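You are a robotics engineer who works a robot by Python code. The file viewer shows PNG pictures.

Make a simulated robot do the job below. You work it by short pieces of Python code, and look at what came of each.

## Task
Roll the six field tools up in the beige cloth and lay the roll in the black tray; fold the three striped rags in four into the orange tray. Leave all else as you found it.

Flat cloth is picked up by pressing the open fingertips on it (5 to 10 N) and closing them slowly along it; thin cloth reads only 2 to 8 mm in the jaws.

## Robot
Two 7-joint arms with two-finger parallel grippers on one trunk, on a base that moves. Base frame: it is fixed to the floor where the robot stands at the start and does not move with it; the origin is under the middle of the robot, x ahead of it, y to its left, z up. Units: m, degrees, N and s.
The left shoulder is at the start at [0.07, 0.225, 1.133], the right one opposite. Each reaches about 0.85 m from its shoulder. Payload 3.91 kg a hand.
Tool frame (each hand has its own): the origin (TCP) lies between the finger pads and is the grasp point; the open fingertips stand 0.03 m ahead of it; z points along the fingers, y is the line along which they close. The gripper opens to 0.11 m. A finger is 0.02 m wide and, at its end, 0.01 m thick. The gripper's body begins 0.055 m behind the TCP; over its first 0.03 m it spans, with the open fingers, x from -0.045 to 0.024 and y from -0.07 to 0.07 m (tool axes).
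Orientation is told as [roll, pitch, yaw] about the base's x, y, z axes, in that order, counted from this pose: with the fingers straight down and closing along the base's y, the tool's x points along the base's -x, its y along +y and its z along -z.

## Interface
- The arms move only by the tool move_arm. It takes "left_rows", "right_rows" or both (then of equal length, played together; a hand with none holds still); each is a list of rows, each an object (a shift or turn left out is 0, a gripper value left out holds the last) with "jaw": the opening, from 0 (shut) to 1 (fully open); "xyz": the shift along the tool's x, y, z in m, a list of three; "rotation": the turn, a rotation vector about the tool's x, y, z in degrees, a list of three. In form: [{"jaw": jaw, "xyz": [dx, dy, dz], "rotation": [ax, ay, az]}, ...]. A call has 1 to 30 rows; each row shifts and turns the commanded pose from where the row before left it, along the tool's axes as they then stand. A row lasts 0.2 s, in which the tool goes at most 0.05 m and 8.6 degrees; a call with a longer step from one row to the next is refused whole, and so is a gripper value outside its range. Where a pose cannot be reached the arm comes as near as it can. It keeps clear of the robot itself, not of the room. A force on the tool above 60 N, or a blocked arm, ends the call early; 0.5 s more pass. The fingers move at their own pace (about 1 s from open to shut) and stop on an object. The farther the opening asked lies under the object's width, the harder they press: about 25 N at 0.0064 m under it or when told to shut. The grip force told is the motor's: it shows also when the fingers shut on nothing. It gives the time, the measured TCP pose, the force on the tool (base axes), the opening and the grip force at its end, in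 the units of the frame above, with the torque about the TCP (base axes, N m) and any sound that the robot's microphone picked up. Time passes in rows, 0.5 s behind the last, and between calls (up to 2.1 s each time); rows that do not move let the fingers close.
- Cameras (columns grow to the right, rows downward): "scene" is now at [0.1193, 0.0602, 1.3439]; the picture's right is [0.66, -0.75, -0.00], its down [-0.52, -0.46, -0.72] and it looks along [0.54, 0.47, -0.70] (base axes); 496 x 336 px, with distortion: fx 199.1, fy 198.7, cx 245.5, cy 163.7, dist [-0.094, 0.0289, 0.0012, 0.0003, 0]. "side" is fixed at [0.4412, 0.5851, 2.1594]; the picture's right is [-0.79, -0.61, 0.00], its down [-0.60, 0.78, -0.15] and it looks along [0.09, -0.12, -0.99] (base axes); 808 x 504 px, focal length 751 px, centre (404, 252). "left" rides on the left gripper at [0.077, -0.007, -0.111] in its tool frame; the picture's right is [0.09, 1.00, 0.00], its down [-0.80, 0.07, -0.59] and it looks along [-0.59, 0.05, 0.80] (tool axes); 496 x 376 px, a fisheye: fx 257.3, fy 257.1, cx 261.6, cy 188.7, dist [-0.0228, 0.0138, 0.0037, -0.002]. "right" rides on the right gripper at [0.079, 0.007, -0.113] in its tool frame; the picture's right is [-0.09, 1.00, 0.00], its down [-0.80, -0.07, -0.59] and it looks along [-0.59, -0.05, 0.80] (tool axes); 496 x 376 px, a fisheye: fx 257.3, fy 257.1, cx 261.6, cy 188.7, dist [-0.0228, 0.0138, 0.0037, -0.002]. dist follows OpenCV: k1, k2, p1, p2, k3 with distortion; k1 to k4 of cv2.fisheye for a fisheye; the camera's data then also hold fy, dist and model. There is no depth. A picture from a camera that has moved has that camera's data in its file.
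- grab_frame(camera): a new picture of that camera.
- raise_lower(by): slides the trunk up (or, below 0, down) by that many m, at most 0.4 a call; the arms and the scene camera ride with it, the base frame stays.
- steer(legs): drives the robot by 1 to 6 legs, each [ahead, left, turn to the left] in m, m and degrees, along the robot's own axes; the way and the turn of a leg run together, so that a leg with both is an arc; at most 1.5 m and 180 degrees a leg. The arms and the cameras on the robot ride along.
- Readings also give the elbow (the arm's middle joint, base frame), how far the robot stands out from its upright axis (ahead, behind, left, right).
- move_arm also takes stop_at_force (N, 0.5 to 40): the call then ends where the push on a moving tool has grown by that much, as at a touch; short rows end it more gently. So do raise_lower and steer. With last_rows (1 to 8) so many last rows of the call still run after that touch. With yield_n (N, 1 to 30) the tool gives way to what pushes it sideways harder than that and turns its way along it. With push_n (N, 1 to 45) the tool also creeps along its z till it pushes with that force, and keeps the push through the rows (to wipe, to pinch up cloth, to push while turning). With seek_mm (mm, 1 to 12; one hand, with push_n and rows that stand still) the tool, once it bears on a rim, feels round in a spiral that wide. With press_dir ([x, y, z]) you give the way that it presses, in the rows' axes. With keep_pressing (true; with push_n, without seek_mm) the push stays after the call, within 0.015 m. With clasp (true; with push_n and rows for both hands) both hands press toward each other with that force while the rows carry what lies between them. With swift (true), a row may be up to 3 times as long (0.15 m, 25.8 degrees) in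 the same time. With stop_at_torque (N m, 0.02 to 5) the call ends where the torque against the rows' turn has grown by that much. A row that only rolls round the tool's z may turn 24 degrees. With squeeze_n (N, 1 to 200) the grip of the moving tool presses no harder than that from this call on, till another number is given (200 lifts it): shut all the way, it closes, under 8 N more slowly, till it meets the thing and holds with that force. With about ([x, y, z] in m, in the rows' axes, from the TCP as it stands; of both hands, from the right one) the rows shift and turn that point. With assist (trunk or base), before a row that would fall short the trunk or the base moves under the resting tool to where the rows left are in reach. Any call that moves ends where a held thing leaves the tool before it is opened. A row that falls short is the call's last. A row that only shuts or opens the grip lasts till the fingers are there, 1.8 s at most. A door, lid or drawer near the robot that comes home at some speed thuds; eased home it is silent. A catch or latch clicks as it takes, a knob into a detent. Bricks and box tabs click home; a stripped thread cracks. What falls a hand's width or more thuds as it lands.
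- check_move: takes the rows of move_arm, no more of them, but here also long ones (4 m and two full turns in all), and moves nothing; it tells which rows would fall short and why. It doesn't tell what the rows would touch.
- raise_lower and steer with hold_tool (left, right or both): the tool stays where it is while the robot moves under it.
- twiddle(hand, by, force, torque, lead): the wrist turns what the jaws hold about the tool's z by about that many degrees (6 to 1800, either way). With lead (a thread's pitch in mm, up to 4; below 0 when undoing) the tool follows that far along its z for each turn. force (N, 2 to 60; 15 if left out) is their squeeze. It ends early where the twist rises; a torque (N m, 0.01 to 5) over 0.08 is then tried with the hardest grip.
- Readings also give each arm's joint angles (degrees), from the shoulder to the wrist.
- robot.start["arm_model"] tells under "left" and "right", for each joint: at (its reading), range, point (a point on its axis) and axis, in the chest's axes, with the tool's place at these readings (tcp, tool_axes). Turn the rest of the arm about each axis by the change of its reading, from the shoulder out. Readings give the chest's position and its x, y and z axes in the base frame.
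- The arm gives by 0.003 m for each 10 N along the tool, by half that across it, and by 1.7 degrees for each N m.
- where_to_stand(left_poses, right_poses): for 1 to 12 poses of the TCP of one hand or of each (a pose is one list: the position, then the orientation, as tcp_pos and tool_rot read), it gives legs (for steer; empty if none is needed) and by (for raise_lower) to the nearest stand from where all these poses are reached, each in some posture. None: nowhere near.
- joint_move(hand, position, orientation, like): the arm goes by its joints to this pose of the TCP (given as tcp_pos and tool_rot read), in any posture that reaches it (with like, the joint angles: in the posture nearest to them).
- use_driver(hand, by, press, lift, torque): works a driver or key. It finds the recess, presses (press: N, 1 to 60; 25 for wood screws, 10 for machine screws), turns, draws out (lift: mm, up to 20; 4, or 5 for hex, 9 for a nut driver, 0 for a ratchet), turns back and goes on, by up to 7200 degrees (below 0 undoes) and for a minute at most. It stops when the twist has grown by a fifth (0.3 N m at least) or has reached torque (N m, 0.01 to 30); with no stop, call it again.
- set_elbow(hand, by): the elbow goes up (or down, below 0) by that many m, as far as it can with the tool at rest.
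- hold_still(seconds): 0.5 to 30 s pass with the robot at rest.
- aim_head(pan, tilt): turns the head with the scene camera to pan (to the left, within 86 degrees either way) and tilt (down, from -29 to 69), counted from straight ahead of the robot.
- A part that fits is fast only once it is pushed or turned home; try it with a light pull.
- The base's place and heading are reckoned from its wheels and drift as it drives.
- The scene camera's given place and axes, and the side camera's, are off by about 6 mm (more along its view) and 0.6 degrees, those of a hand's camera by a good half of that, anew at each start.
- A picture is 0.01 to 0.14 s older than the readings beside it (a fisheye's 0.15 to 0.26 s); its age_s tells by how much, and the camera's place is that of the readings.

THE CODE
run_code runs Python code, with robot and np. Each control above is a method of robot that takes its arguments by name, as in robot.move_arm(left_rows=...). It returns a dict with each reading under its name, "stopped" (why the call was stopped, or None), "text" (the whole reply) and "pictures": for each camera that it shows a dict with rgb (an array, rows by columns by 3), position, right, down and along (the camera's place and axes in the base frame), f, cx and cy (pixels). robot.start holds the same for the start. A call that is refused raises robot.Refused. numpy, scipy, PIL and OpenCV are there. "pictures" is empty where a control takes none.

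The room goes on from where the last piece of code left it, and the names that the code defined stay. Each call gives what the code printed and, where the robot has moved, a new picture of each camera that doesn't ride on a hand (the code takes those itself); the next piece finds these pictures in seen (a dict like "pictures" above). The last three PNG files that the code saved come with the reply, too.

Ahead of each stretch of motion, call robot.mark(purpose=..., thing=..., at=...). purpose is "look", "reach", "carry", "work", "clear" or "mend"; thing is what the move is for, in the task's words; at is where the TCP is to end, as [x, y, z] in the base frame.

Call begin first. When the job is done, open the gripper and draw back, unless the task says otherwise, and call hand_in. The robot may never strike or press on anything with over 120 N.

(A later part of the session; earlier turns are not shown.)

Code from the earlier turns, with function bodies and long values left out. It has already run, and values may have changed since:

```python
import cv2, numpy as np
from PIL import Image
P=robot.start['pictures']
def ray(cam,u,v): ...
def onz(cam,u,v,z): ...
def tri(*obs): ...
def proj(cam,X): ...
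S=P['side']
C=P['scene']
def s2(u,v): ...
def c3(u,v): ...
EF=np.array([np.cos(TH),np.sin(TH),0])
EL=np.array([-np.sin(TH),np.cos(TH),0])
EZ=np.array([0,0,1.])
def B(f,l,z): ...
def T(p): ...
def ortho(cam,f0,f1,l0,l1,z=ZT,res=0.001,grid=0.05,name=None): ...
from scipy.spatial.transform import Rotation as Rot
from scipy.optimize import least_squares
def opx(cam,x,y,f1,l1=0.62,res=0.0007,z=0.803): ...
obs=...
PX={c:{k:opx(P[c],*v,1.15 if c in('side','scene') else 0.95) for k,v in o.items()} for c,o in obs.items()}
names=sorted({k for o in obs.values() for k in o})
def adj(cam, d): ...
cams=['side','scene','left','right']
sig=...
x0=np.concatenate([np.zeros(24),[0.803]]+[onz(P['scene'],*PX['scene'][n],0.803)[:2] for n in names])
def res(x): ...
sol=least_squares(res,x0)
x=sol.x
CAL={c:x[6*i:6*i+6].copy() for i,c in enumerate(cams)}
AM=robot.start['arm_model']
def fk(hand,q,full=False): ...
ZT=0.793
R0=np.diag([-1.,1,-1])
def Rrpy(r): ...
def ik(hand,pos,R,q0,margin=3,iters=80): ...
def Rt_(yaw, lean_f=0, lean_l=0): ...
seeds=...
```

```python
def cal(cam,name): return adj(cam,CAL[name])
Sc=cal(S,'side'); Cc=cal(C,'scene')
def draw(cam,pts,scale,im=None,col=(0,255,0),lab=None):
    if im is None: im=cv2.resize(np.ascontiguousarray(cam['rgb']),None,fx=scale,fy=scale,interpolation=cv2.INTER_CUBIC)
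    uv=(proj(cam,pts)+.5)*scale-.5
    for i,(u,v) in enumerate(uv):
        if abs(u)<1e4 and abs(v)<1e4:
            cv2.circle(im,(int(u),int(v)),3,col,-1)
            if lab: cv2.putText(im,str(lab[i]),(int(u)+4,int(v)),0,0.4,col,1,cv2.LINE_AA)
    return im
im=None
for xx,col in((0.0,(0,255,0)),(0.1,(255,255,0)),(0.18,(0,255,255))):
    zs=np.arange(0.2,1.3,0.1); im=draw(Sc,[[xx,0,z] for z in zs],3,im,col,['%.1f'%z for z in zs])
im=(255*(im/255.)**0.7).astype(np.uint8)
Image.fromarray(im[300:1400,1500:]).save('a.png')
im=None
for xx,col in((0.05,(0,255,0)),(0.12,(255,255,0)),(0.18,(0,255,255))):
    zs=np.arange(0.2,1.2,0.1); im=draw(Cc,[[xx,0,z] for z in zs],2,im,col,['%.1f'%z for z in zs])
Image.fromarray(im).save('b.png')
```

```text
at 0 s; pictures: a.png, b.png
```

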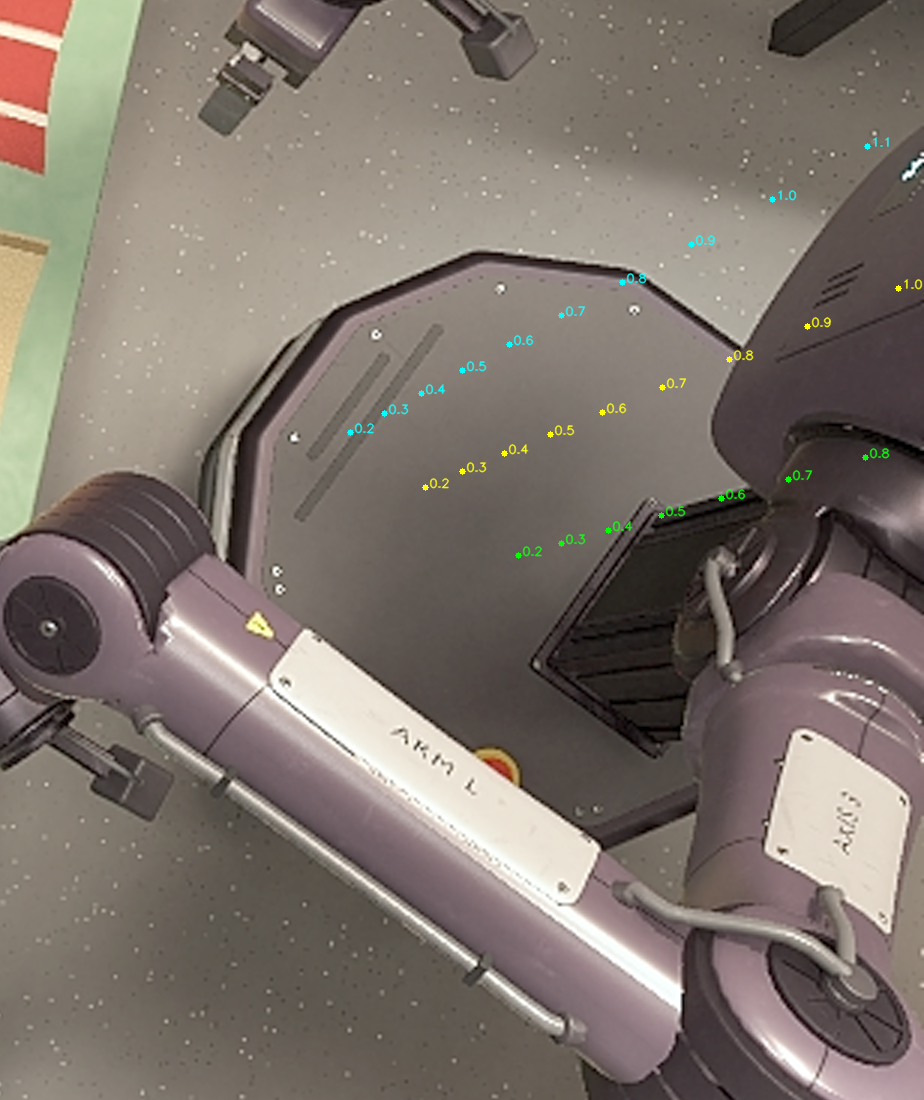

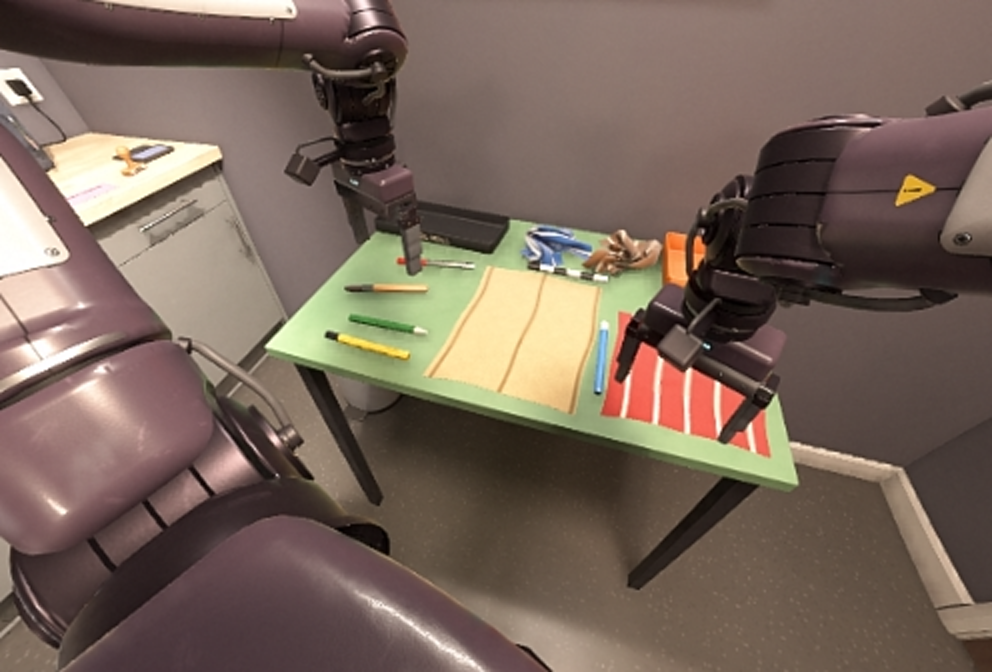

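```python
RB=np.array([EF,EL,EZ]).T   # table frame -> base frame
def RT(yaw,lf=0,ll=0): return RB@Rt_(yaw,lf,ll)
def rpy(R): return Rot.from_matrix(R@R0.T).as_euler('xyz',degrees=True)
def pose7(f,l,z,R): return [float(a) for a in list(B(f,l,z))+list(rpy(R))]
zt=ZT+0.033
Lp=[pose7(0.55,0.375,zt,RT(-90)),pose7(0.825,0.345,zt,RT(-80)),pose7(0.73,0.10,zt,RT(-90)),pose7(0.545,0.21,zt,RT(-90)),pose7(0.84,0.2,zt,RT(-90)),pose7(0.98,0.39,zt+0.01,RT(-90,20))]
Rp=[pose7(0.88,0.043,zt,RT(90)),pose7(0.65,-0.055,zt,RT(0)),pose7(0.73,0.10,zt,RT(90)),pose7(0.545,0.0,zt,RT(90)),pose7(0.84,0.0,zt,RT(90))]
r=robot.where_to_stand(left_poses=Lp,right_poses=Rp); print(r['text'])
import time
for H in (1.15,1.2):
  for fr,lr in ((0.26,0.12),):
    for hand,PP in (('left',Lp),('right',Rp)):
        for p in PP:
            pos=T(p[:3])-np.array([fr,lr,H]); R=RB.T@Rrpy(p[3:])
            so=[ik(hand,pos,R,s) for s in seeds]
            print(H,hand,T(p[:3])[:2],[list(np.round(q).astype(int).tolist()) for q,e in so if e<1e-3][:3])
```

```text
legs: [[0.225, 0.375, 0.0], [0.0, 0.0, 15.0]]
by: 0.1
1.15 left [0.55  0.375] [[83, 75, -98, 138, -81, -12, 62], [83, 75, -98, 138, -81, -12, 62], [88, 74, -103, 138, -80, -12, 62]]
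1.15 left [0.825 0.345] [[87, 34, -97, 70, -81, 1, 46]]
1.15 left [0.73 0.1 ] [[88, 8, -98, 80, -81, -1, 72], [88, 8, -99, 80, -81, -1, 72]]
1.15 left [0.545 0.21 ] [[88, 33, -103, 132, -80, -10, 99], [94, 31, -109, 133, -75, -8, 100], [88, 33, -103, 132, -80, -10, 99]]
1.15 left [0.84 0.2 ] [[34, -13, -1, 73, -30, -111, -53], [87, 11, -98, 56, -81, 3, 45], [36, -16, 4, 70, -43, -112, -43]]
1.15 left [0.98 0.39] [[51, 10, 0, 48, -39, -77, -57], [75, 22, -61, 31, -67, -27, -4], [66, 20, -33, 34, -65, -50, -20]]
1.15 right [0.88  0.043] [[44, -12, -2, 58, -29, -105, -52], [87, -1, -102, 32, -81, 9, 34], [52, -12, 8, 44, -66, -105, -20]]
1.15 right [ 0.65  -0.055] [[89, 47, -101, 117, -80, -6, 159]]
1.15 right [0.73 0.1 ] [[88, 14, -98, 85, -81, -1, 71], [88, 14, -99, 85, -81, -1, 71]]
1.15 right [ 0.545 -0.   ] [[89, 39, -103, 135, -81, -11, 95], [95, 37, -110, 135, -76, -9, 96], [89, 38, -104, 135, -80, -10, 95]]
1.15 right [0.84 0.  ] [[33, -12, 2, 75, -31, -112, -56], [87, 17, -98, 60, -81, 2, 44], [34, -12, 3, 75, -34, -112, -54]]
1.2 left [0.55  0.375] [[-23, -20, 20, 135, -31, -109, -87], [48, 72, -72, 131, -81, -23, 55], [48, 72, -72, 131, -81, -23, 55]]
1.2 left [0.825 0.345] [[27, -4, 12, 78, -33, -107, -56], [76, 33, -87, 65, -81, -8, 41], [34, -9, 25, 70, -67, -112, -31]]
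1.2 left [0.73 0.1 ] [[16, -15, -20, 86, -26, -109, -41], [79, 7, -95, 74, -80, -9, 67], [16, -19, -14, 84, -41, -110, -31]]
1.2 left [0.545 0.21 ] [[-24, -5, -17, 130, -32, -111, -46], [78, 33, -103, 126, -80, -20, 93], [80, 32, -105, 126, -78, -19, 93]]
1.2 left [0.84 0.2 ] [[33, -11, -4, 68, -31, -103, -51], [79, 10, -92, 50, -80, -6, 40], [41, -13, 8, 55, -71, -105, -17]]
1.2 left [0.98 0.39] [[50, 11, -6, 42, -36, -68, -57], [70, 19, -56, 26, -60, -29, -12], [64, 18, -37, 29, -57, -44, -25]]
1.2 right [0.88  0.043] [[43, -10, -5, 53, -30, -97, -50], [79, -6, -95, 19, -79, 0, 25], [54, -6, -6, 35, -66, -89, -15]]
1.2 right [ 0.65  -0.055] [[-6, 1, -9, 118, 0, -112, 9], [77, 47, -96, 112, -79, -14, 154], [-7, -1, -7, 118, -6, -112, 12]]
1.2 right [0.73 0.1 ] [[14, -14, -16, 91, -27, -110, -45], [78, 13, -95, 80, -81, -10, 66], [14, -16, -12, 89, -37, -111, -39]]
1.2 right [ 0.545 -0.   ] [[-26, -6, -12, 132, -32, -111, -51], [77, 39, -103, 128, -80, -21, 89], [81, 38, -107, 129, -77, -20, 89]]
1.2 right [0.84 0.  ] [[31, -9, 0, 70, -33, -104, -54], [78, 15, -91, 54, -80, -7, 38], [39, -12, 13, 58, -72, -108, -21]]
at 0 s; pictures: scene, side
```

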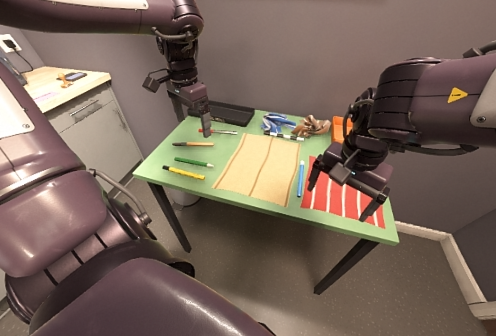

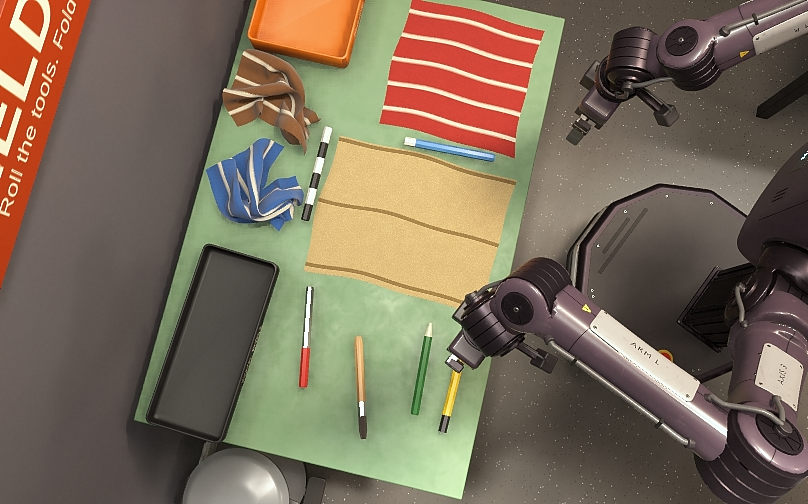

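```python
def leg_to(cur,f,l,head):
    p=B(f,l,0)[:2]-np.array(cur[:2]); h=np.radians(cur[2]); th=np.radians(head-cur[2])
    d=np.array([[np.cos(h),np.sin(h)],[-np.sin(h),np.cos(h)]])@p
    if abs(th)>1e-4:
        V=np.array([[np.sin(th),-(1-np.cos(th))],[1-np.cos(th),np.sin(th)]])/th; d=np.linalg.solve(V,d)
    return [float(d[0]),float(d[1]),float(np.degrees(th))]
leg=leg_to(robot.start['robot x, y, heading'],0.265,0.11,24.4); print(leg)
robot.mark(purpose='reach',thing='field tools',at=[float(a) for a in B(0.65,0.6,1.11)])
r=robot.raise_lower(by=0.06)
r=robot.steer(legs=[leg]); print(r['text'])
r=robot.aim_head(pan=0,tilt=58); print(r['text']); last=r
```

```text
[0.2423832083612074, 0.16934285199865415, 24.6]
clock: 3.9
left_tcp_pos: [0.3235, 0.8165, 1.1109]
left_tool_rot: [-0.2, 0.2, 25.9]
left_contact_force: [-2.5, -0.5, -0.1]
left_wrist_torque: [0.1, -0.44, 0.05]
left_opening: 0.1101
left_grasp_force: 0.1
left_joint angles: [2.9, 134.9, -7.5, 103.2, -74.1, 42.6, 105.3]
left_elbow: [0.073, 0.645, 1.403]
right_tcp_pos: [0.5541, 0.4754, 1.0686]
right_tool_rot: [-0.3, 0.2, 25.7]
right_contact_force: [-0.3, 2.5, -0.6]
right_wrist_torque: [-0.38, -0.13, 0.07]
right_opening: 0.1101
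right_grasp_force: 0.1
right_joint angles: [149.1, -10.5, -132.7, 93.9, -27.6, 54.2, -156.8]
right_elbow: [0.469, 0.175, 1.437]
trunk travel left (down, up): [-0.688, 0.252]
robot x, y, heading: [0.1922, 0.2158, 25.8]
stands out: [0.49, 0.26, 0.56, 0.29]
chest position: [0.1957, 0.2201, 1.1925]
chest axes: [[0.9005, 0.4348, -0.0039], [-0.4348, 0.9005, -0.0031], [0.0021, 0.0045, 1.0]]
head pan, tilt: [41.2, 43.8]
clock: 5.3
left_tcp_pos: [0.3232, 0.8152, 1.1119]
left_tool_rot: [-0.1, 0.2, 25.9]
left_contact_force: [-2.6, 0.8, 0.2]
left_wrist_torque: [-0.1, -0.39, 0.05]
left_opening: 0.1101
left_grasp_force: 0.2
left_joint angles: [3.0, 134.9, -7.5, 103.3, -74.1, 42.6, 105.3]
left_elbow: [0.073, 0.645, 1.403]
right_tcp_pos: [0.5537, 0.4745, 1.069]
right_tool_rot: [-0.2, 0.1, 25.7]
right_contact_force: [0.2, 1.8, -1.3]
right_wrist_torque: [-0.4, 0.09, -0.05]
right_opening: 0.1101
right_grasp_force: 0.1
right_joint angles: [149.2, -10.5, -132.7, 94.0, -27.6, 54.1, -156.7]
right_elbow: [0.469, 0.175, 1.437]
trunk travel left (down, up): [-0.688, 0.252]
robot x, y, heading: [0.1923, 0.2159, 25.8]
stands out: [0.49, 0.26, 0.56, 0.29]
chest position: [0.1954, 0.219, 1.1925]
chest axes: [[0.9006, 0.4347, -0.0032], [-0.4347, 0.9006, -0.0023], [0.0018, 0.0035, 1.0]]
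head pan, tilt: [0.0, 58.0]
at 5 s; pictures: scene, side
```

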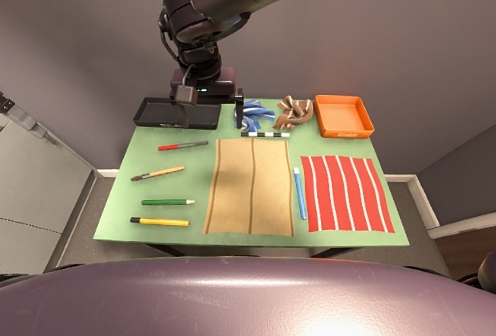

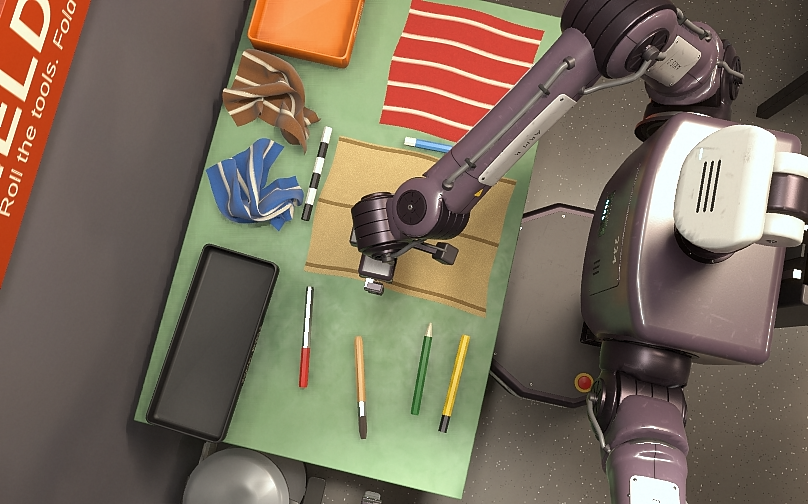

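```python
def grab(c):
    r=robot.grab_frame(camera=c); return r['pictures'][c]
P1={'scene':seen['scene'],'side':seen['side'],'left':grab('left'),'right':grab('right')}
ortho(cal(P1['scene'],'scene'),0.42,1.15,-0.42,0.62,z=ZT,res=0.0007,name='o_scene.png');
a=ortho(cal(P1['left'],'left'),0.42,0.95,-0.42,0.62,z=ZT,res=0.0007,name='o_l.png');
b=ortho(cal(P1['right'],'right'),0.42,0.95,-0.42,0.62,z=ZT,res=0.0007,name='o_r.png');
print(P1['side']['position'],P1['side']['right'])
```

```text
[0.4412 0.5851 2.1594] [-0.7915 -0.6111  0.    ]
at 5 s; pictures: o_scene.png, o_l.png, o_r.png
```

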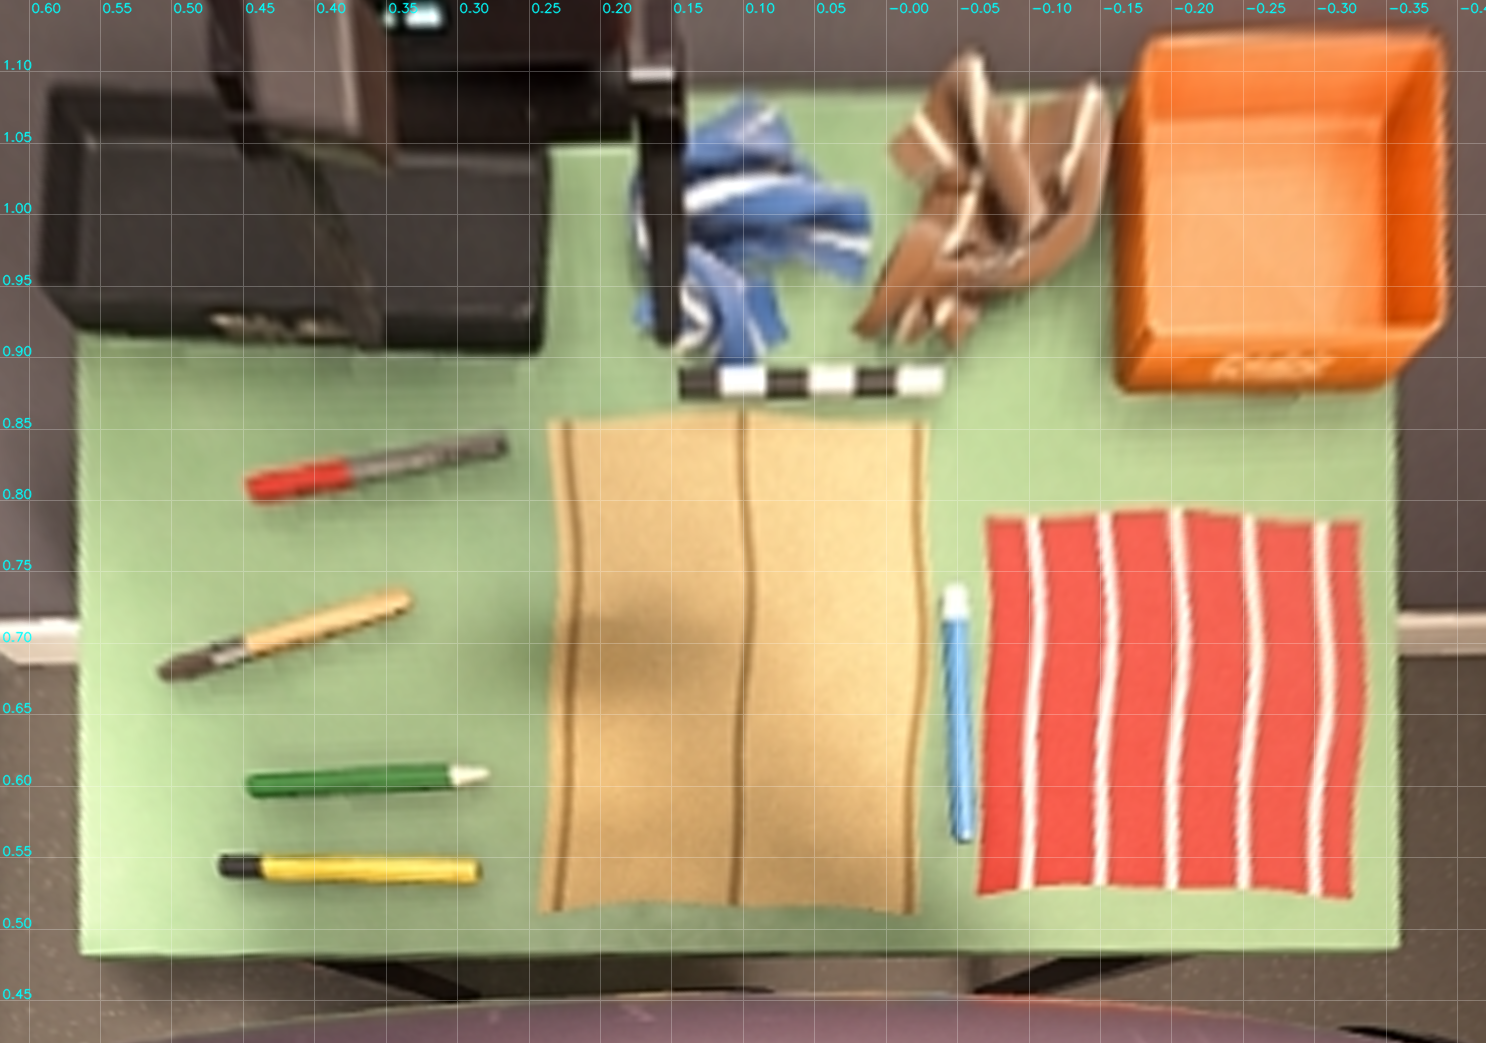

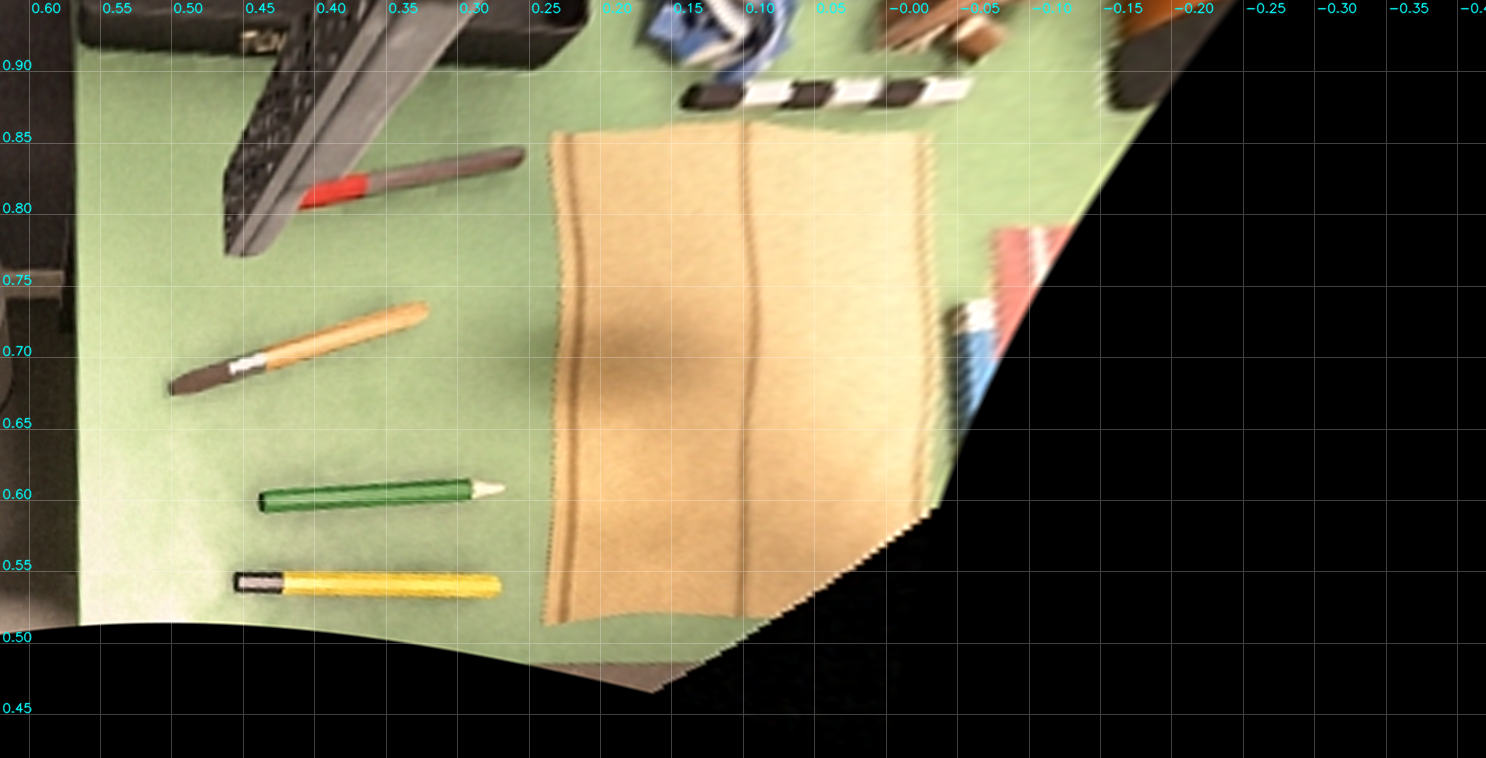

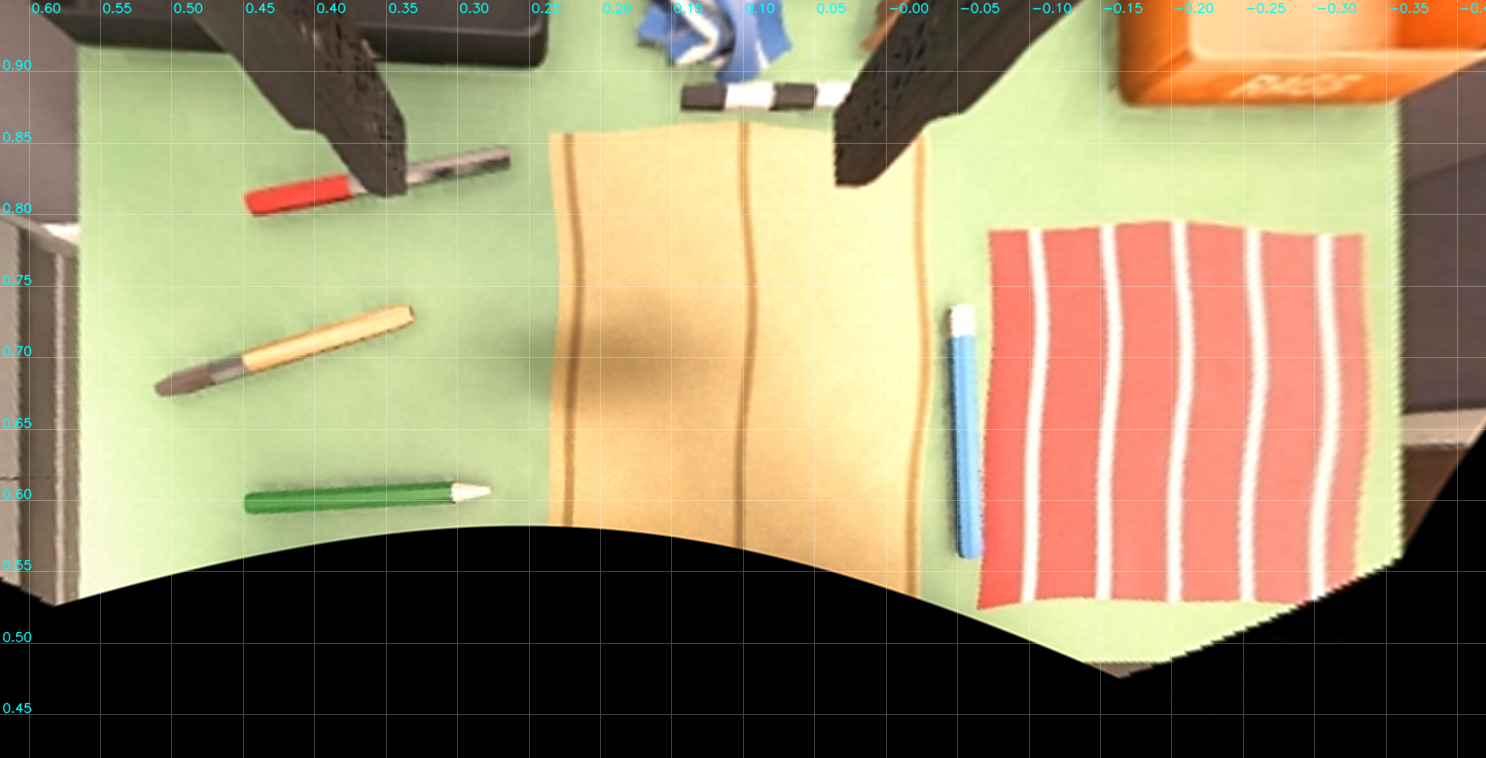

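```python
obs1={'scene':dict(tNL=(80,954),tNR=(1399,947),bNL=(540,912),bNR=(918,913),bM=(734,906),bFL=(548,422),bFR=(929,423),bMF=(742,411),rNL=(977,895),rNR=(1353,898),rFL=(986,517),rFR=(1361,522),s1=(1027,889),s2=(1101,885),s3=(1171,889),s4=(1243,889),s5=(1314,895)),
'left':dict(bNL=(541,626),bM=(742,617),bFL=(550,132),bFR=(935,135),bMF=(745,123),rFL=(992,228)),
'right':dict(bFL=(550,132),bMF=(744,122),rFL=(989,231),rFR=(1365,235),rNL=(977,610),s1=(1028,602),s2=(1104,598),s3=(1174,601),s4=(1247,602))}
PX1={c:{k:opx(cal(P1[c],c),*v,1.15 if c=='scene' else 0.95,z=0.793) for k,v in o.items()} for c,o in obs1.items()}
PX['side']['bMF']=opx(P['side'],756,404,1.15)
names=sorted({k for o in list(PX.values())+list(PX1.values()) for k in o})
def drift(cam,d):
    Rz=Rot.from_euler('z',d[2]).as_matrix(); c=dict(cam); o=B(0.7,0.1,0)
    c['position']=Rz@(np.array(cam['position'])-o)+o+np.array([d[0],d[1],0])
    for k in('right','down','along'): c[k]=Rz@np.array(cam[k])
    return c
x0=np.concatenate([np.concatenate([CAL[c] for c in cams]),[0.793,0,0,0]]+[onz(P1['scene'],*PX1['scene'][n],0.793)[:2] for n in names])
def res(x):
    r=[]
    for i,c in enumerate(cams):
        d=x[6*i:6*i+6]; r+=list(d/np.array(sig[c]))
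        for cc,O in ((drift(adj(P[c],d),x[25:28]),PX[c]),(adj(P1[c],d),PX1.get(c,{}))):
            for n,uv in O.items():
                j=names.index(n); z=x[24]+(0 if n[0]=='t' else 0.002)
                r+=list((proj(cc,[x[28+2*j],x[29+2*j],z])[0]-uv)/0.4)
    return np.array(r)
sol=least_squares(res,x0); x=sol.x
print('z',x[24],'+-',np.sqrt(np.linalg.inv(sol.jac.T@sol.jac)[24,24]),'rms',np.sqrt(np.mean(sol.fun**2)),'drift',x[25:28])
CAL={c:x[6*i:6*i+6].copy() for i,c in enumerate(cams)}; DR=x[25:28].copy(); ZT=float(x[24])
for c in cams: print(c,CAL[c][:3],np.degrees(CAL[c][3:]))
PTS={n:T([x[28+2*j],x[29+2*j],0])[:2] for j,n in enumerate(names)}
print(PTS)
def cal(cam,name):
    c=adj(cam,CAL[name]); return drift(c,DR) if name=='side' else c
ortho(cal(P1['side'],'side'),0.5,0.92,0.2,0.56,z=ZT+0.0075,res=0.0004,grid=0.02,name='a.png');
ortho(cal(P['side'],'side'),0.5,0.92,-0.12,0.24,z=ZT+0.0075,res=0.0004,grid=0.02,name='b.png');
ortho(cal(P1['left'],'left'),0.5,0.92,0.2,0.56,z=ZT+0.0075,res=0.0004,grid=0.02,name='c.png');
```

```text
z 0.7934308594998958 +- 0.002711027445736176 rms 0.5380494422473081 drift [-0.0064  0.0004  0.0121]
side [-0.0004  0.0019 -0.0087] [-0.2495 -0.0022  0.294 ]
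scene [0.0029 0.0024 0.0075] [-0.3561 -0.0309 -0.1651]
left [-0.0006  0.0009 -0.0048] [-0.1457 -0.1534  0.2392]
right [ 0.0023 -0.0012  0.0001] [ 0.0389  0.0172 -0.1819]
{'bFL': array([0.8556, 0.2368]), 'bFR': array([ 0.8534, -0.0279]), 'bM': array([0.5171, 0.1071]), 'bMF': array([0.8621, 0.1013]), 'bNL': array([0.5124, 0.243 ]), 'bNR': array([ 0.5105, -0.021 ]), 'rFL': array([ 0.7869, -0.0689]), 'rFR': array([ 0.7835, -0.33  ]), 'rNL': array([ 0.523 , -0.0618]), 'rNR': array([ 0.5208, -0.3226]), 's1': array([ 0.5281, -0.0972]), 's2': array([ 0.531, -0.148]), 's3': array([ 0.5283, -0.1975]), 's4': array([ 0.5282, -0.2476]), 's5': array([ 0.5236, -0.2968]), 'tNL': array([0.4826, 0.5654]), 'tNR': array([ 0.4873, -0.3573])}
at 5 s; pictures: a.png, b.png, c.png
```

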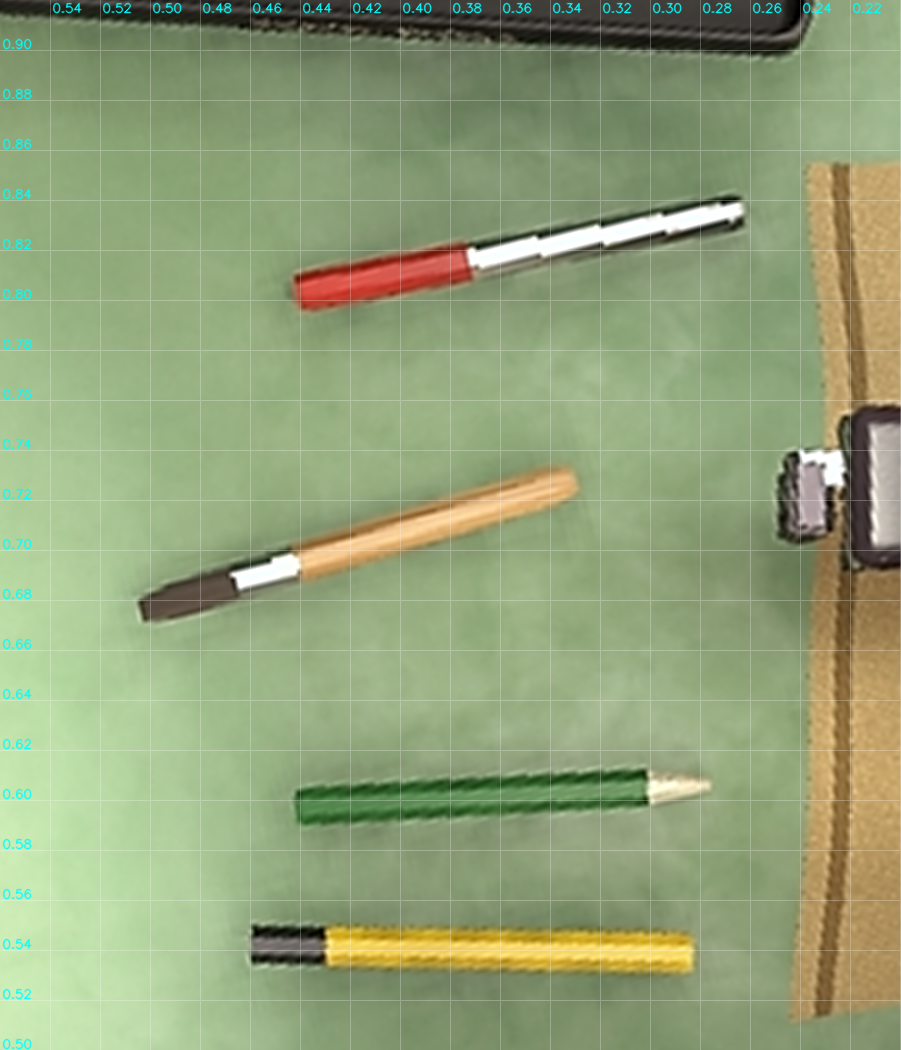

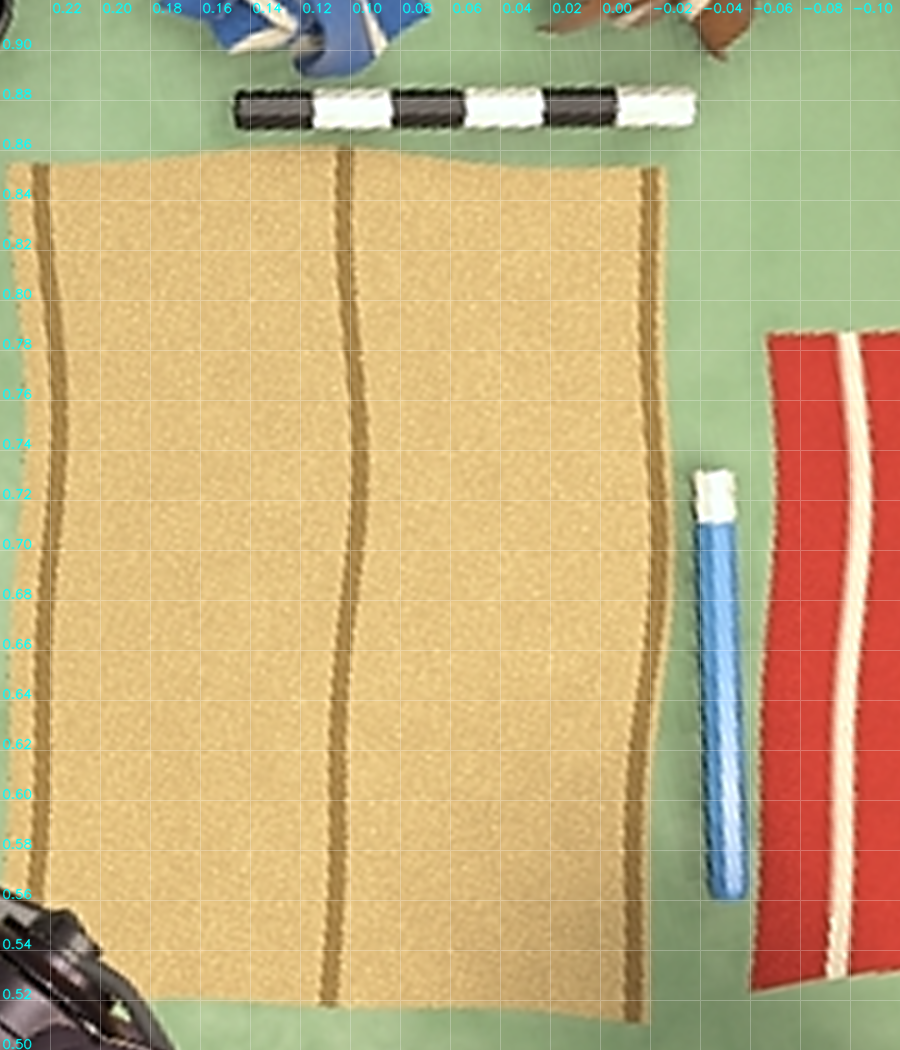

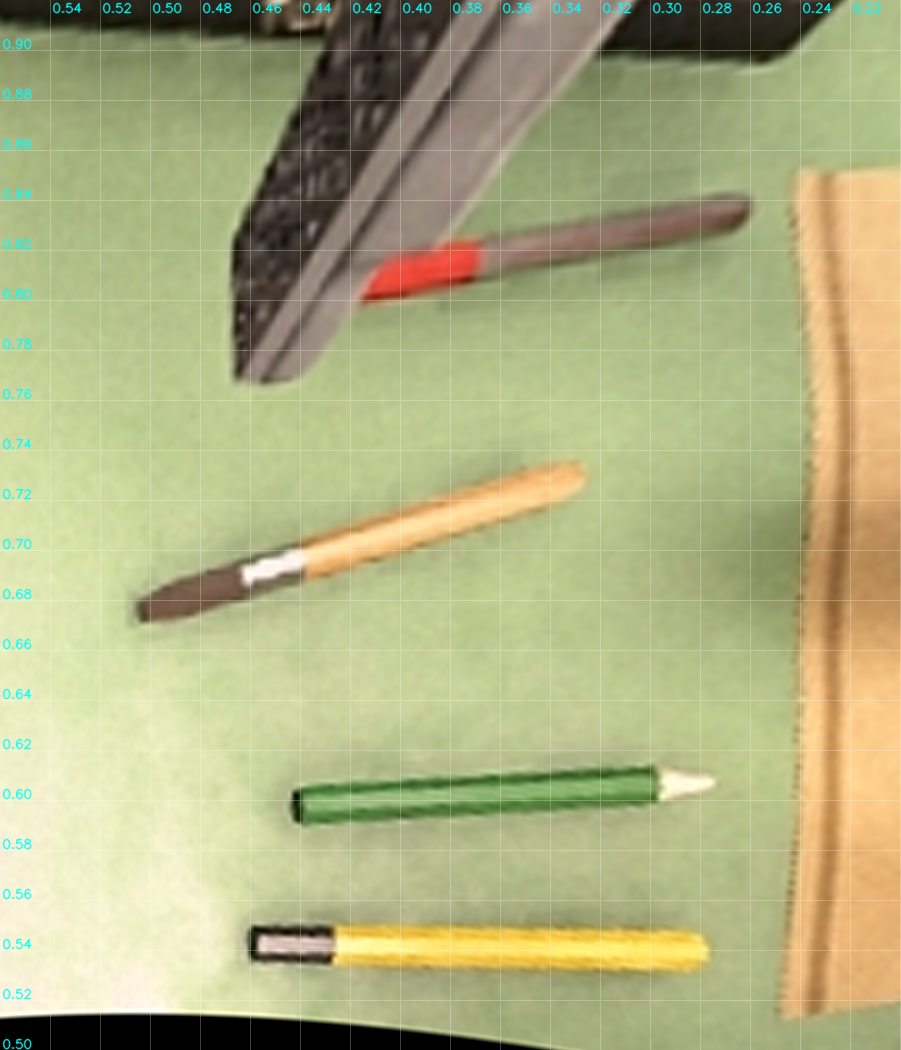

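```python
from scipy.spatial.transform import Slerp
TIP=0.03
def cur(h):
    R=Rrpy(last[h+'_tool_rot']); return np.array(last[h+'_tcp_pos'])+TIP*R[:,2],R
JAW={'left':1.0,'right':1.0}
def W(f,l,h,R=None,w=None,r=0.04,v=1.0):
    # fingertip point in table axes (h over the table), tool turn, opening in m, corner radius, speed share on the way to it
    return dict(p=B(f,l,ZT+h),R=R,j=None if w is None else float(np.clip(w/0.11,0,1)),r=r,v=v)
def dense(h,wps,start=None):
    p0,R0_=cur(h) if start is None else start[:2]
    Ps=[p0];Rs=[R0_];Js=[JAW[h] if start is None else start[2]];rs=[0];vs=[]
    for w in wps:
        Ps.append(w['p']);Rs.append(Rs[-1] if w['R'] is None else w['R']);Js.append(Js[-1] if w['j'] is None else w['j']);rs.append(w['r']);vs.append(w['v'])
    Ps=np.array(Ps);n=len(Ps)-1;Ls=np.maximum(np.linalg.norm(np.diff(Ps,axis=0),axis=1),1e-6)
    u=np.linspace(0,n,n*80+1); P_=np.stack([np.interp(u,np.arange(n+1),Ps[:,k]) for k in range(3)],1)
    for i in range(1,n):
        a=min(rs[i]/Ls[i-1],0.5);b=min(rs[i]/Ls[i],0.5)
        if a<=0: continue
        A=Ps[i]+(Ps[i-1]-Ps[i])*a;Bq=Ps[i]+(Ps[i+1]-Ps[i])*b
        m=(u>=i-a)&(u<=i+b); t=np.where(u[m]<i,0.5*(u[m]-i+a)/a,0.5+0.5*(u[m]-i)/b)[:,None]
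        P_[m]=(1-t)**2*A+2*t*(1-t)*Ps[i]+t**2*Bq
    R_=Slerp(np.arange(n+1),Rot.from_matrix(np.array(Rs)))(u); J_=np.interp(u,np.arange(n+1),Js)
    tcp=P_-TIP*R_.as_matrix()[:,:,2]
    V=np.array(vs)[np.minimum(u[:-1].astype(int),n-1)]
    ds=np.maximum(np.linalg.norm(np.diff(tcp,axis=0),axis=1)/0.046,np.degrees((R_[:-1].inv()*R_[1:]).magnitude())/8.0)/V+1e-7
    return np.concatenate([[0],np.cumsum(ds)]),tcp,R_,J_
def nrows(D): return int(np.ceil(D[0][-1]+1.5))
def sample(D,n):
    s,tcp,R_,J_=D; ta=min(1.5,n/2); t=np.arange(n+1.)
    pr=np.where(t<ta,t**2/(2*ta),np.where(t>n-ta,n-ta-(n-t)**2/(2*ta),t-ta/2))/(n-ta)
    q=np.clip(pr*s[-1],0,s[-1])
    return np.stack([np.interp(q,s,tcp[:,k]) for k in range(3)],1),Slerp(s,R_)(q).as_matrix(),np.interp(q,s,J_)
def torows(p,R,J,j0):
    rows=[];jl=j0
    for i in range(1,len(p)):
        row={'xyz':[float(a) for a in R[i-1].T@(p[i]-p[i-1])],'rotation':[float(a) for a in np.degrees(Rot.from_matrix(R[i-1].T@R[i]).as_rotvec())]}
        if abs(J[i]-jl)>0.03 or (abs(J[i]-jl)>1e-4 and (i==len(p)-1 or abs(J[i+1]-J[i])<1e-6)): row['jaw']=jl=float(J[i])
        rows.append(row)
    return rows
def mk(L=None,R=None,n=None):
    D={h:dense(h,w) for h,w in(('left',L),('right',R)) if w}
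    n=max([nrows(d) for d in D.values()]+[n or 0])
    return {h+'_rows':torows(*sample(d,n),JAW[h]) for h,d in D.items()}
def brief(r):
    for h in('left','right'):
        p,R=cur(h); t=T(p)
        print(h,'tip f,l,h',np.round(t-[0,0,ZT],4),'rpy',np.round(rpy(RB.T@R),1),'F',np.round(T(r[h+'_contact_force']),1),'open',r[h+'_opening'],'grip',r[h+'_grasp_force'],'q',np.round(r[h+'_joint angles']).astype(int))
    ex=[x for x in r['text'].split('\n') if not x.startswith(('left_','right_','trunk t','robot x','stands','chest','head','clock'))]
    print('t',r['clock'],'chest z',r['chest position'][2],'stopped',r['stopped'],ex)
def run(rows,quiet=False,**kw):
    global last
    n=len(next(iter(rows.values())))
    for i in range(0,n,30):
        part={k:v[i:i+30] for k,v in rows.items()}
        r=robot.move_arm(**part,**kw); last=r
        for k,v in part.items():
            for row in v:
                if 'jaw' in row: JAW[k[:-5]]=row['jaw']
        if r['stopped']: break
    if not quiet or r['stopped']: brief(r)
    return r
def chk(rows):
    n=len(next(iter(rows.values()))); r=robot.check_move(**{k:v[:30] for k,v in rows.items()}); print(n,'rows:',r['text']); return r
def go(L=None,R=None,n=None,**kw): return run(mk(L,R,n),**kw)
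def mark(pu,th,f,l,h): robot.mark(purpose=pu,thing=th,at=[round(float(a),4) for a in B(f,l,ZT+h+TIP)])
rows=mk(L=[W(0.545,0.39,0.12,RT(-91.2),0.04,r=0.06),W(0.5406,0.371,0.04)],R=[W(0.86,0.065,0.12,RT(-90),0.032,r=0.06),W(0.8766,0.054,0.06)])
chk(rows); brief(last)
```

```text
15 rows: left hand would fall short: row 13 (row 13: joint 4, 5 at its end (1 is at the shoulder); short by 0.012 m and 1.0 degrees; another posture of the arm reaches the last pose; with assist the robot looks for a place from which the rows are in reach)
left tip f,l,h [0.6331 0.6066 0.2885] rpy [-0.1  0.2  1.3] F [-2.   1.8  0.2] open 0.1101 grip 0.2 q [  3 135  -8 103 -74  43 105]
right tip f,l,h [0.7009 0.2008 0.2456] rpy [-0.2  0.1  1.1] F [ 0.9  1.6 -1.3] open 0.1101 grip 0.1 q [ 149  -10 -133   94  -28   54 -157]
t 5.3 chest z 1.1925 stopped None []
at 5 s; pictures: scene, side
```

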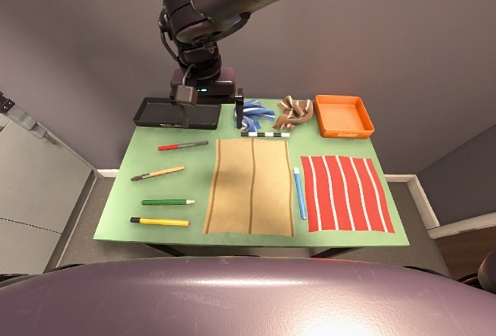

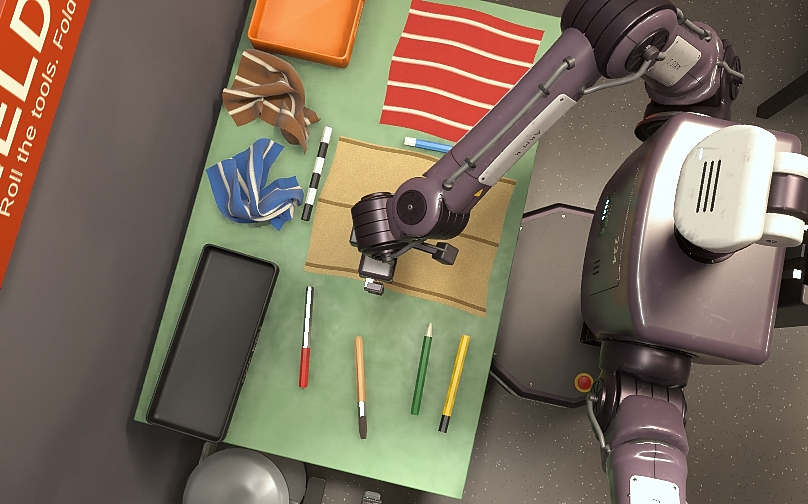

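```python
rows=mk(L=[W(0.575,0.42,0.08,RT(-91.2),0.04,r=0.06),W(0.5406,0.375,0.025)],R=[W(0.86,0.065,0.12,RT(-90),0.032,r=0.06),W(0.8766,0.054,0.06)])
chk(rows);
rows2=mk(L=[W(0.575,0.42,0.08,RT(-91.2),0.04,r=0.06),W(0.5406,0.375,0.025),W(0.5406,0.375,0.0),W(0.5406,0.375,0.04),W(0.62,0.25,0.07),W(0.73,0.10,0.05),W(0.73,0.10,0.0)])
chk(rows2);
```

```text
15 rows: every row is in reach
24 rows: left hand would fall short: row 19, 20, 21, 22, 23, 24 (row 19: joint 1, 2 at its end (1 is at the shoulder); short by 0.035 m and 0.0 degrees; another posture of the arm reaches the last pose; with assist the robot looks for a place from which the rows are in reach)
at 5 s; pictures: scene, side
```

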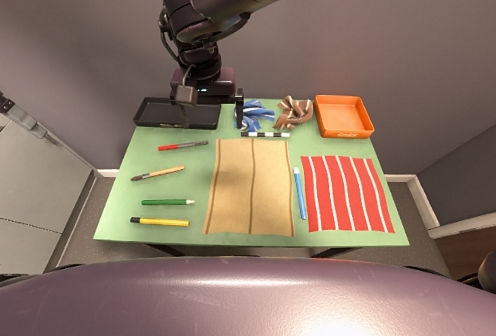

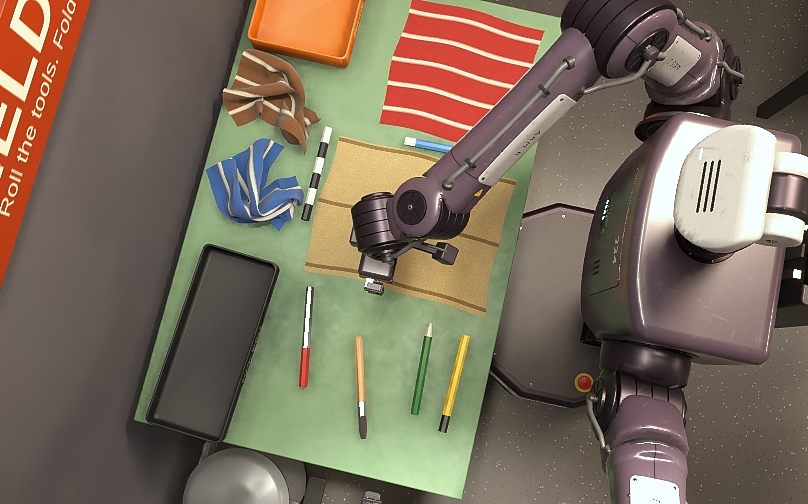

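```python
def chest():
    return np.array(last['chest position']),np.array(last['chest axes']).T
def ikw(h,ptip,R,q0,**k):
    c,A=chest(); return ik(h,A.T@(ptip-TIP*R[:,2]-c),A.T@R,q0,**k)
def fkw(h,q):
    c,A=chest(); p,R,pts,_=fk(h,q,True); return c+A@p+TIP*(A@R)[:,2],A@R,c+pts@A.T
ptip=B(0.57,0.39,ZT+0.075); R=RT(-91.2)
for s in ([75,70,-95,131,-78,-10,58],[95,65,-110,131,-70,-10,58],[110,60,-120,131,-60,-10,58]):
    q,e=ikw('left',ptip,R,s); print(np.round(q),e)
q,e=ikw('left',ptip,R,[95,65,-110,131,-70,-10,58])
q0=np.array(last['left_joint angles'])
for t in np.linspace(0,1,9):
    p,Rr,pts=fkw('left',q0+(q-q0)*t); print(round(t,2),T(p)-[0,0,ZT],'z',T(Rr[:,2]),'elbow',T(pts[3]))
```

```text
[ 104.   75. -113.  137.  -81.   -4.   59.] 4.127966437630386e-05
[ 104.   75. -113.  137.  -81.   -4.   59.] 3.938458820791014e-05
[ 115.   73. -125.  137.  -78.   -3.   59.] 5.341050757793379e-06
0.0 [0.6299 0.6041 0.2909] z [ 0.0002 -0.0001 -1.    ] elbow [0.3352 0.5559 1.4034]
0.12 [0.5895 0.6233 0.2484] z [ 0.0147 -0.0591 -0.9982] elbow [0.2961 0.5834 1.3678]
0.25 [0.565  0.6111 0.1968] z [ 0.0145 -0.1352 -0.9908] elbow [0.2735 0.606  1.3237]
0.38 [0.5565 0.5747 0.1485] z [ 0.001  -0.2072 -0.9783] elbow [0.269  0.6232 1.2777]
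0.5 [0.5585 0.5244 0.1115] z [-0.0232 -0.2545 -0.9668] elbow [0.2819 0.6349 1.2364]
0.62 [0.5639 0.4716 0.0883] z [-0.0496 -0.2611 -0.9641] elbow [0.3088 0.641  1.2058]
0.75 [0.5677 0.4266 0.0767] z [-0.0641 -0.219  -0.9737] elbow [0.3448 0.6418 1.19  ]
0.88 [0.5691 0.3979 0.0729] z [-0.0508 -0.1291 -0.9904] elbow [0.3839 0.6374 1.1911]
1.0 [0.57  0.39  0.075] z [ 0.0001 -0.0002 -1.    ] elbow [0.4196 0.6282 1.209 ]
at 5 s; pictures: none, as the robot has not moved
```

```python
mark('reach','yellow field tool',0.5406,0.371,0.004)
R=RT(-91.2); ptip=B(0.57,0.385,ZT+0.06)
last=robot.joint_move(hand='left',position=[float(a) for a in ptip-TIP*R[:,2]],orientation=[float(a) for a in rpy(R)],like=[105,72,-116,135,-77,-6,60]); brief(last)
cl=cal(grab('left'),'left')
Image.fromarray(cl['rgb']).resize((992,752),Image.LANCZOS).save('a.png')
ortho(cl,0.48,0.72,0.22,0.56,z=ZT+0.0075,res=0.0004,grid=0.02,name='b.png');
rows=mk(L=[W(0.5406,0.371,0.04,None,0.04,r=0.015),W(0.5406,0.371,0.012)],R=[W(0.86,0.065,0.12,RT(-90),0.032,r=0.06),W(0.8766,0.054,0.06)]); chk(rows)
rows2=mk(L=[W(0.5406,0.371,0.04,None,0.04,r=0.015),W(0.5406,0.371,0.0),W(0.5406,0.371,0.04),W(0.62,0.25,0.07),W(0.73,0.10,0.05),W(0.73,0.10,0.0)])
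chk(rows2);
```

```text
left tip f,l,h [0.5698 0.3846 0.0603] rpy [  0.   -0.2 -91. ] F [-0.7  0.8  0.7] open 0.1101 grip 0.0 q [ 103   74 -115  137  -78   -7   60]
right tip f,l,h [0.7009 0.2007 0.2457] rpy [-0.2  0.1  1.1] F [ 0.8 -0.8 -0.2] open 0.1101 grip 0.0 q [ 149  -11 -133   94  -27   54 -156]
t 9.9 chest z 1.1924 stopped None []
15 rows: every row is in reach
12 rows: left hand would fall short: row 7, 8, 9, 10 (row 7: the arm would meet the other arm; short by 0.043 m and 0.0 degrees; another posture of the arm reaches the last pose; with assist the robot looks for a place from which the rows are in reach)
at 10 s; pictures: scene, side, a.png, b.png
```

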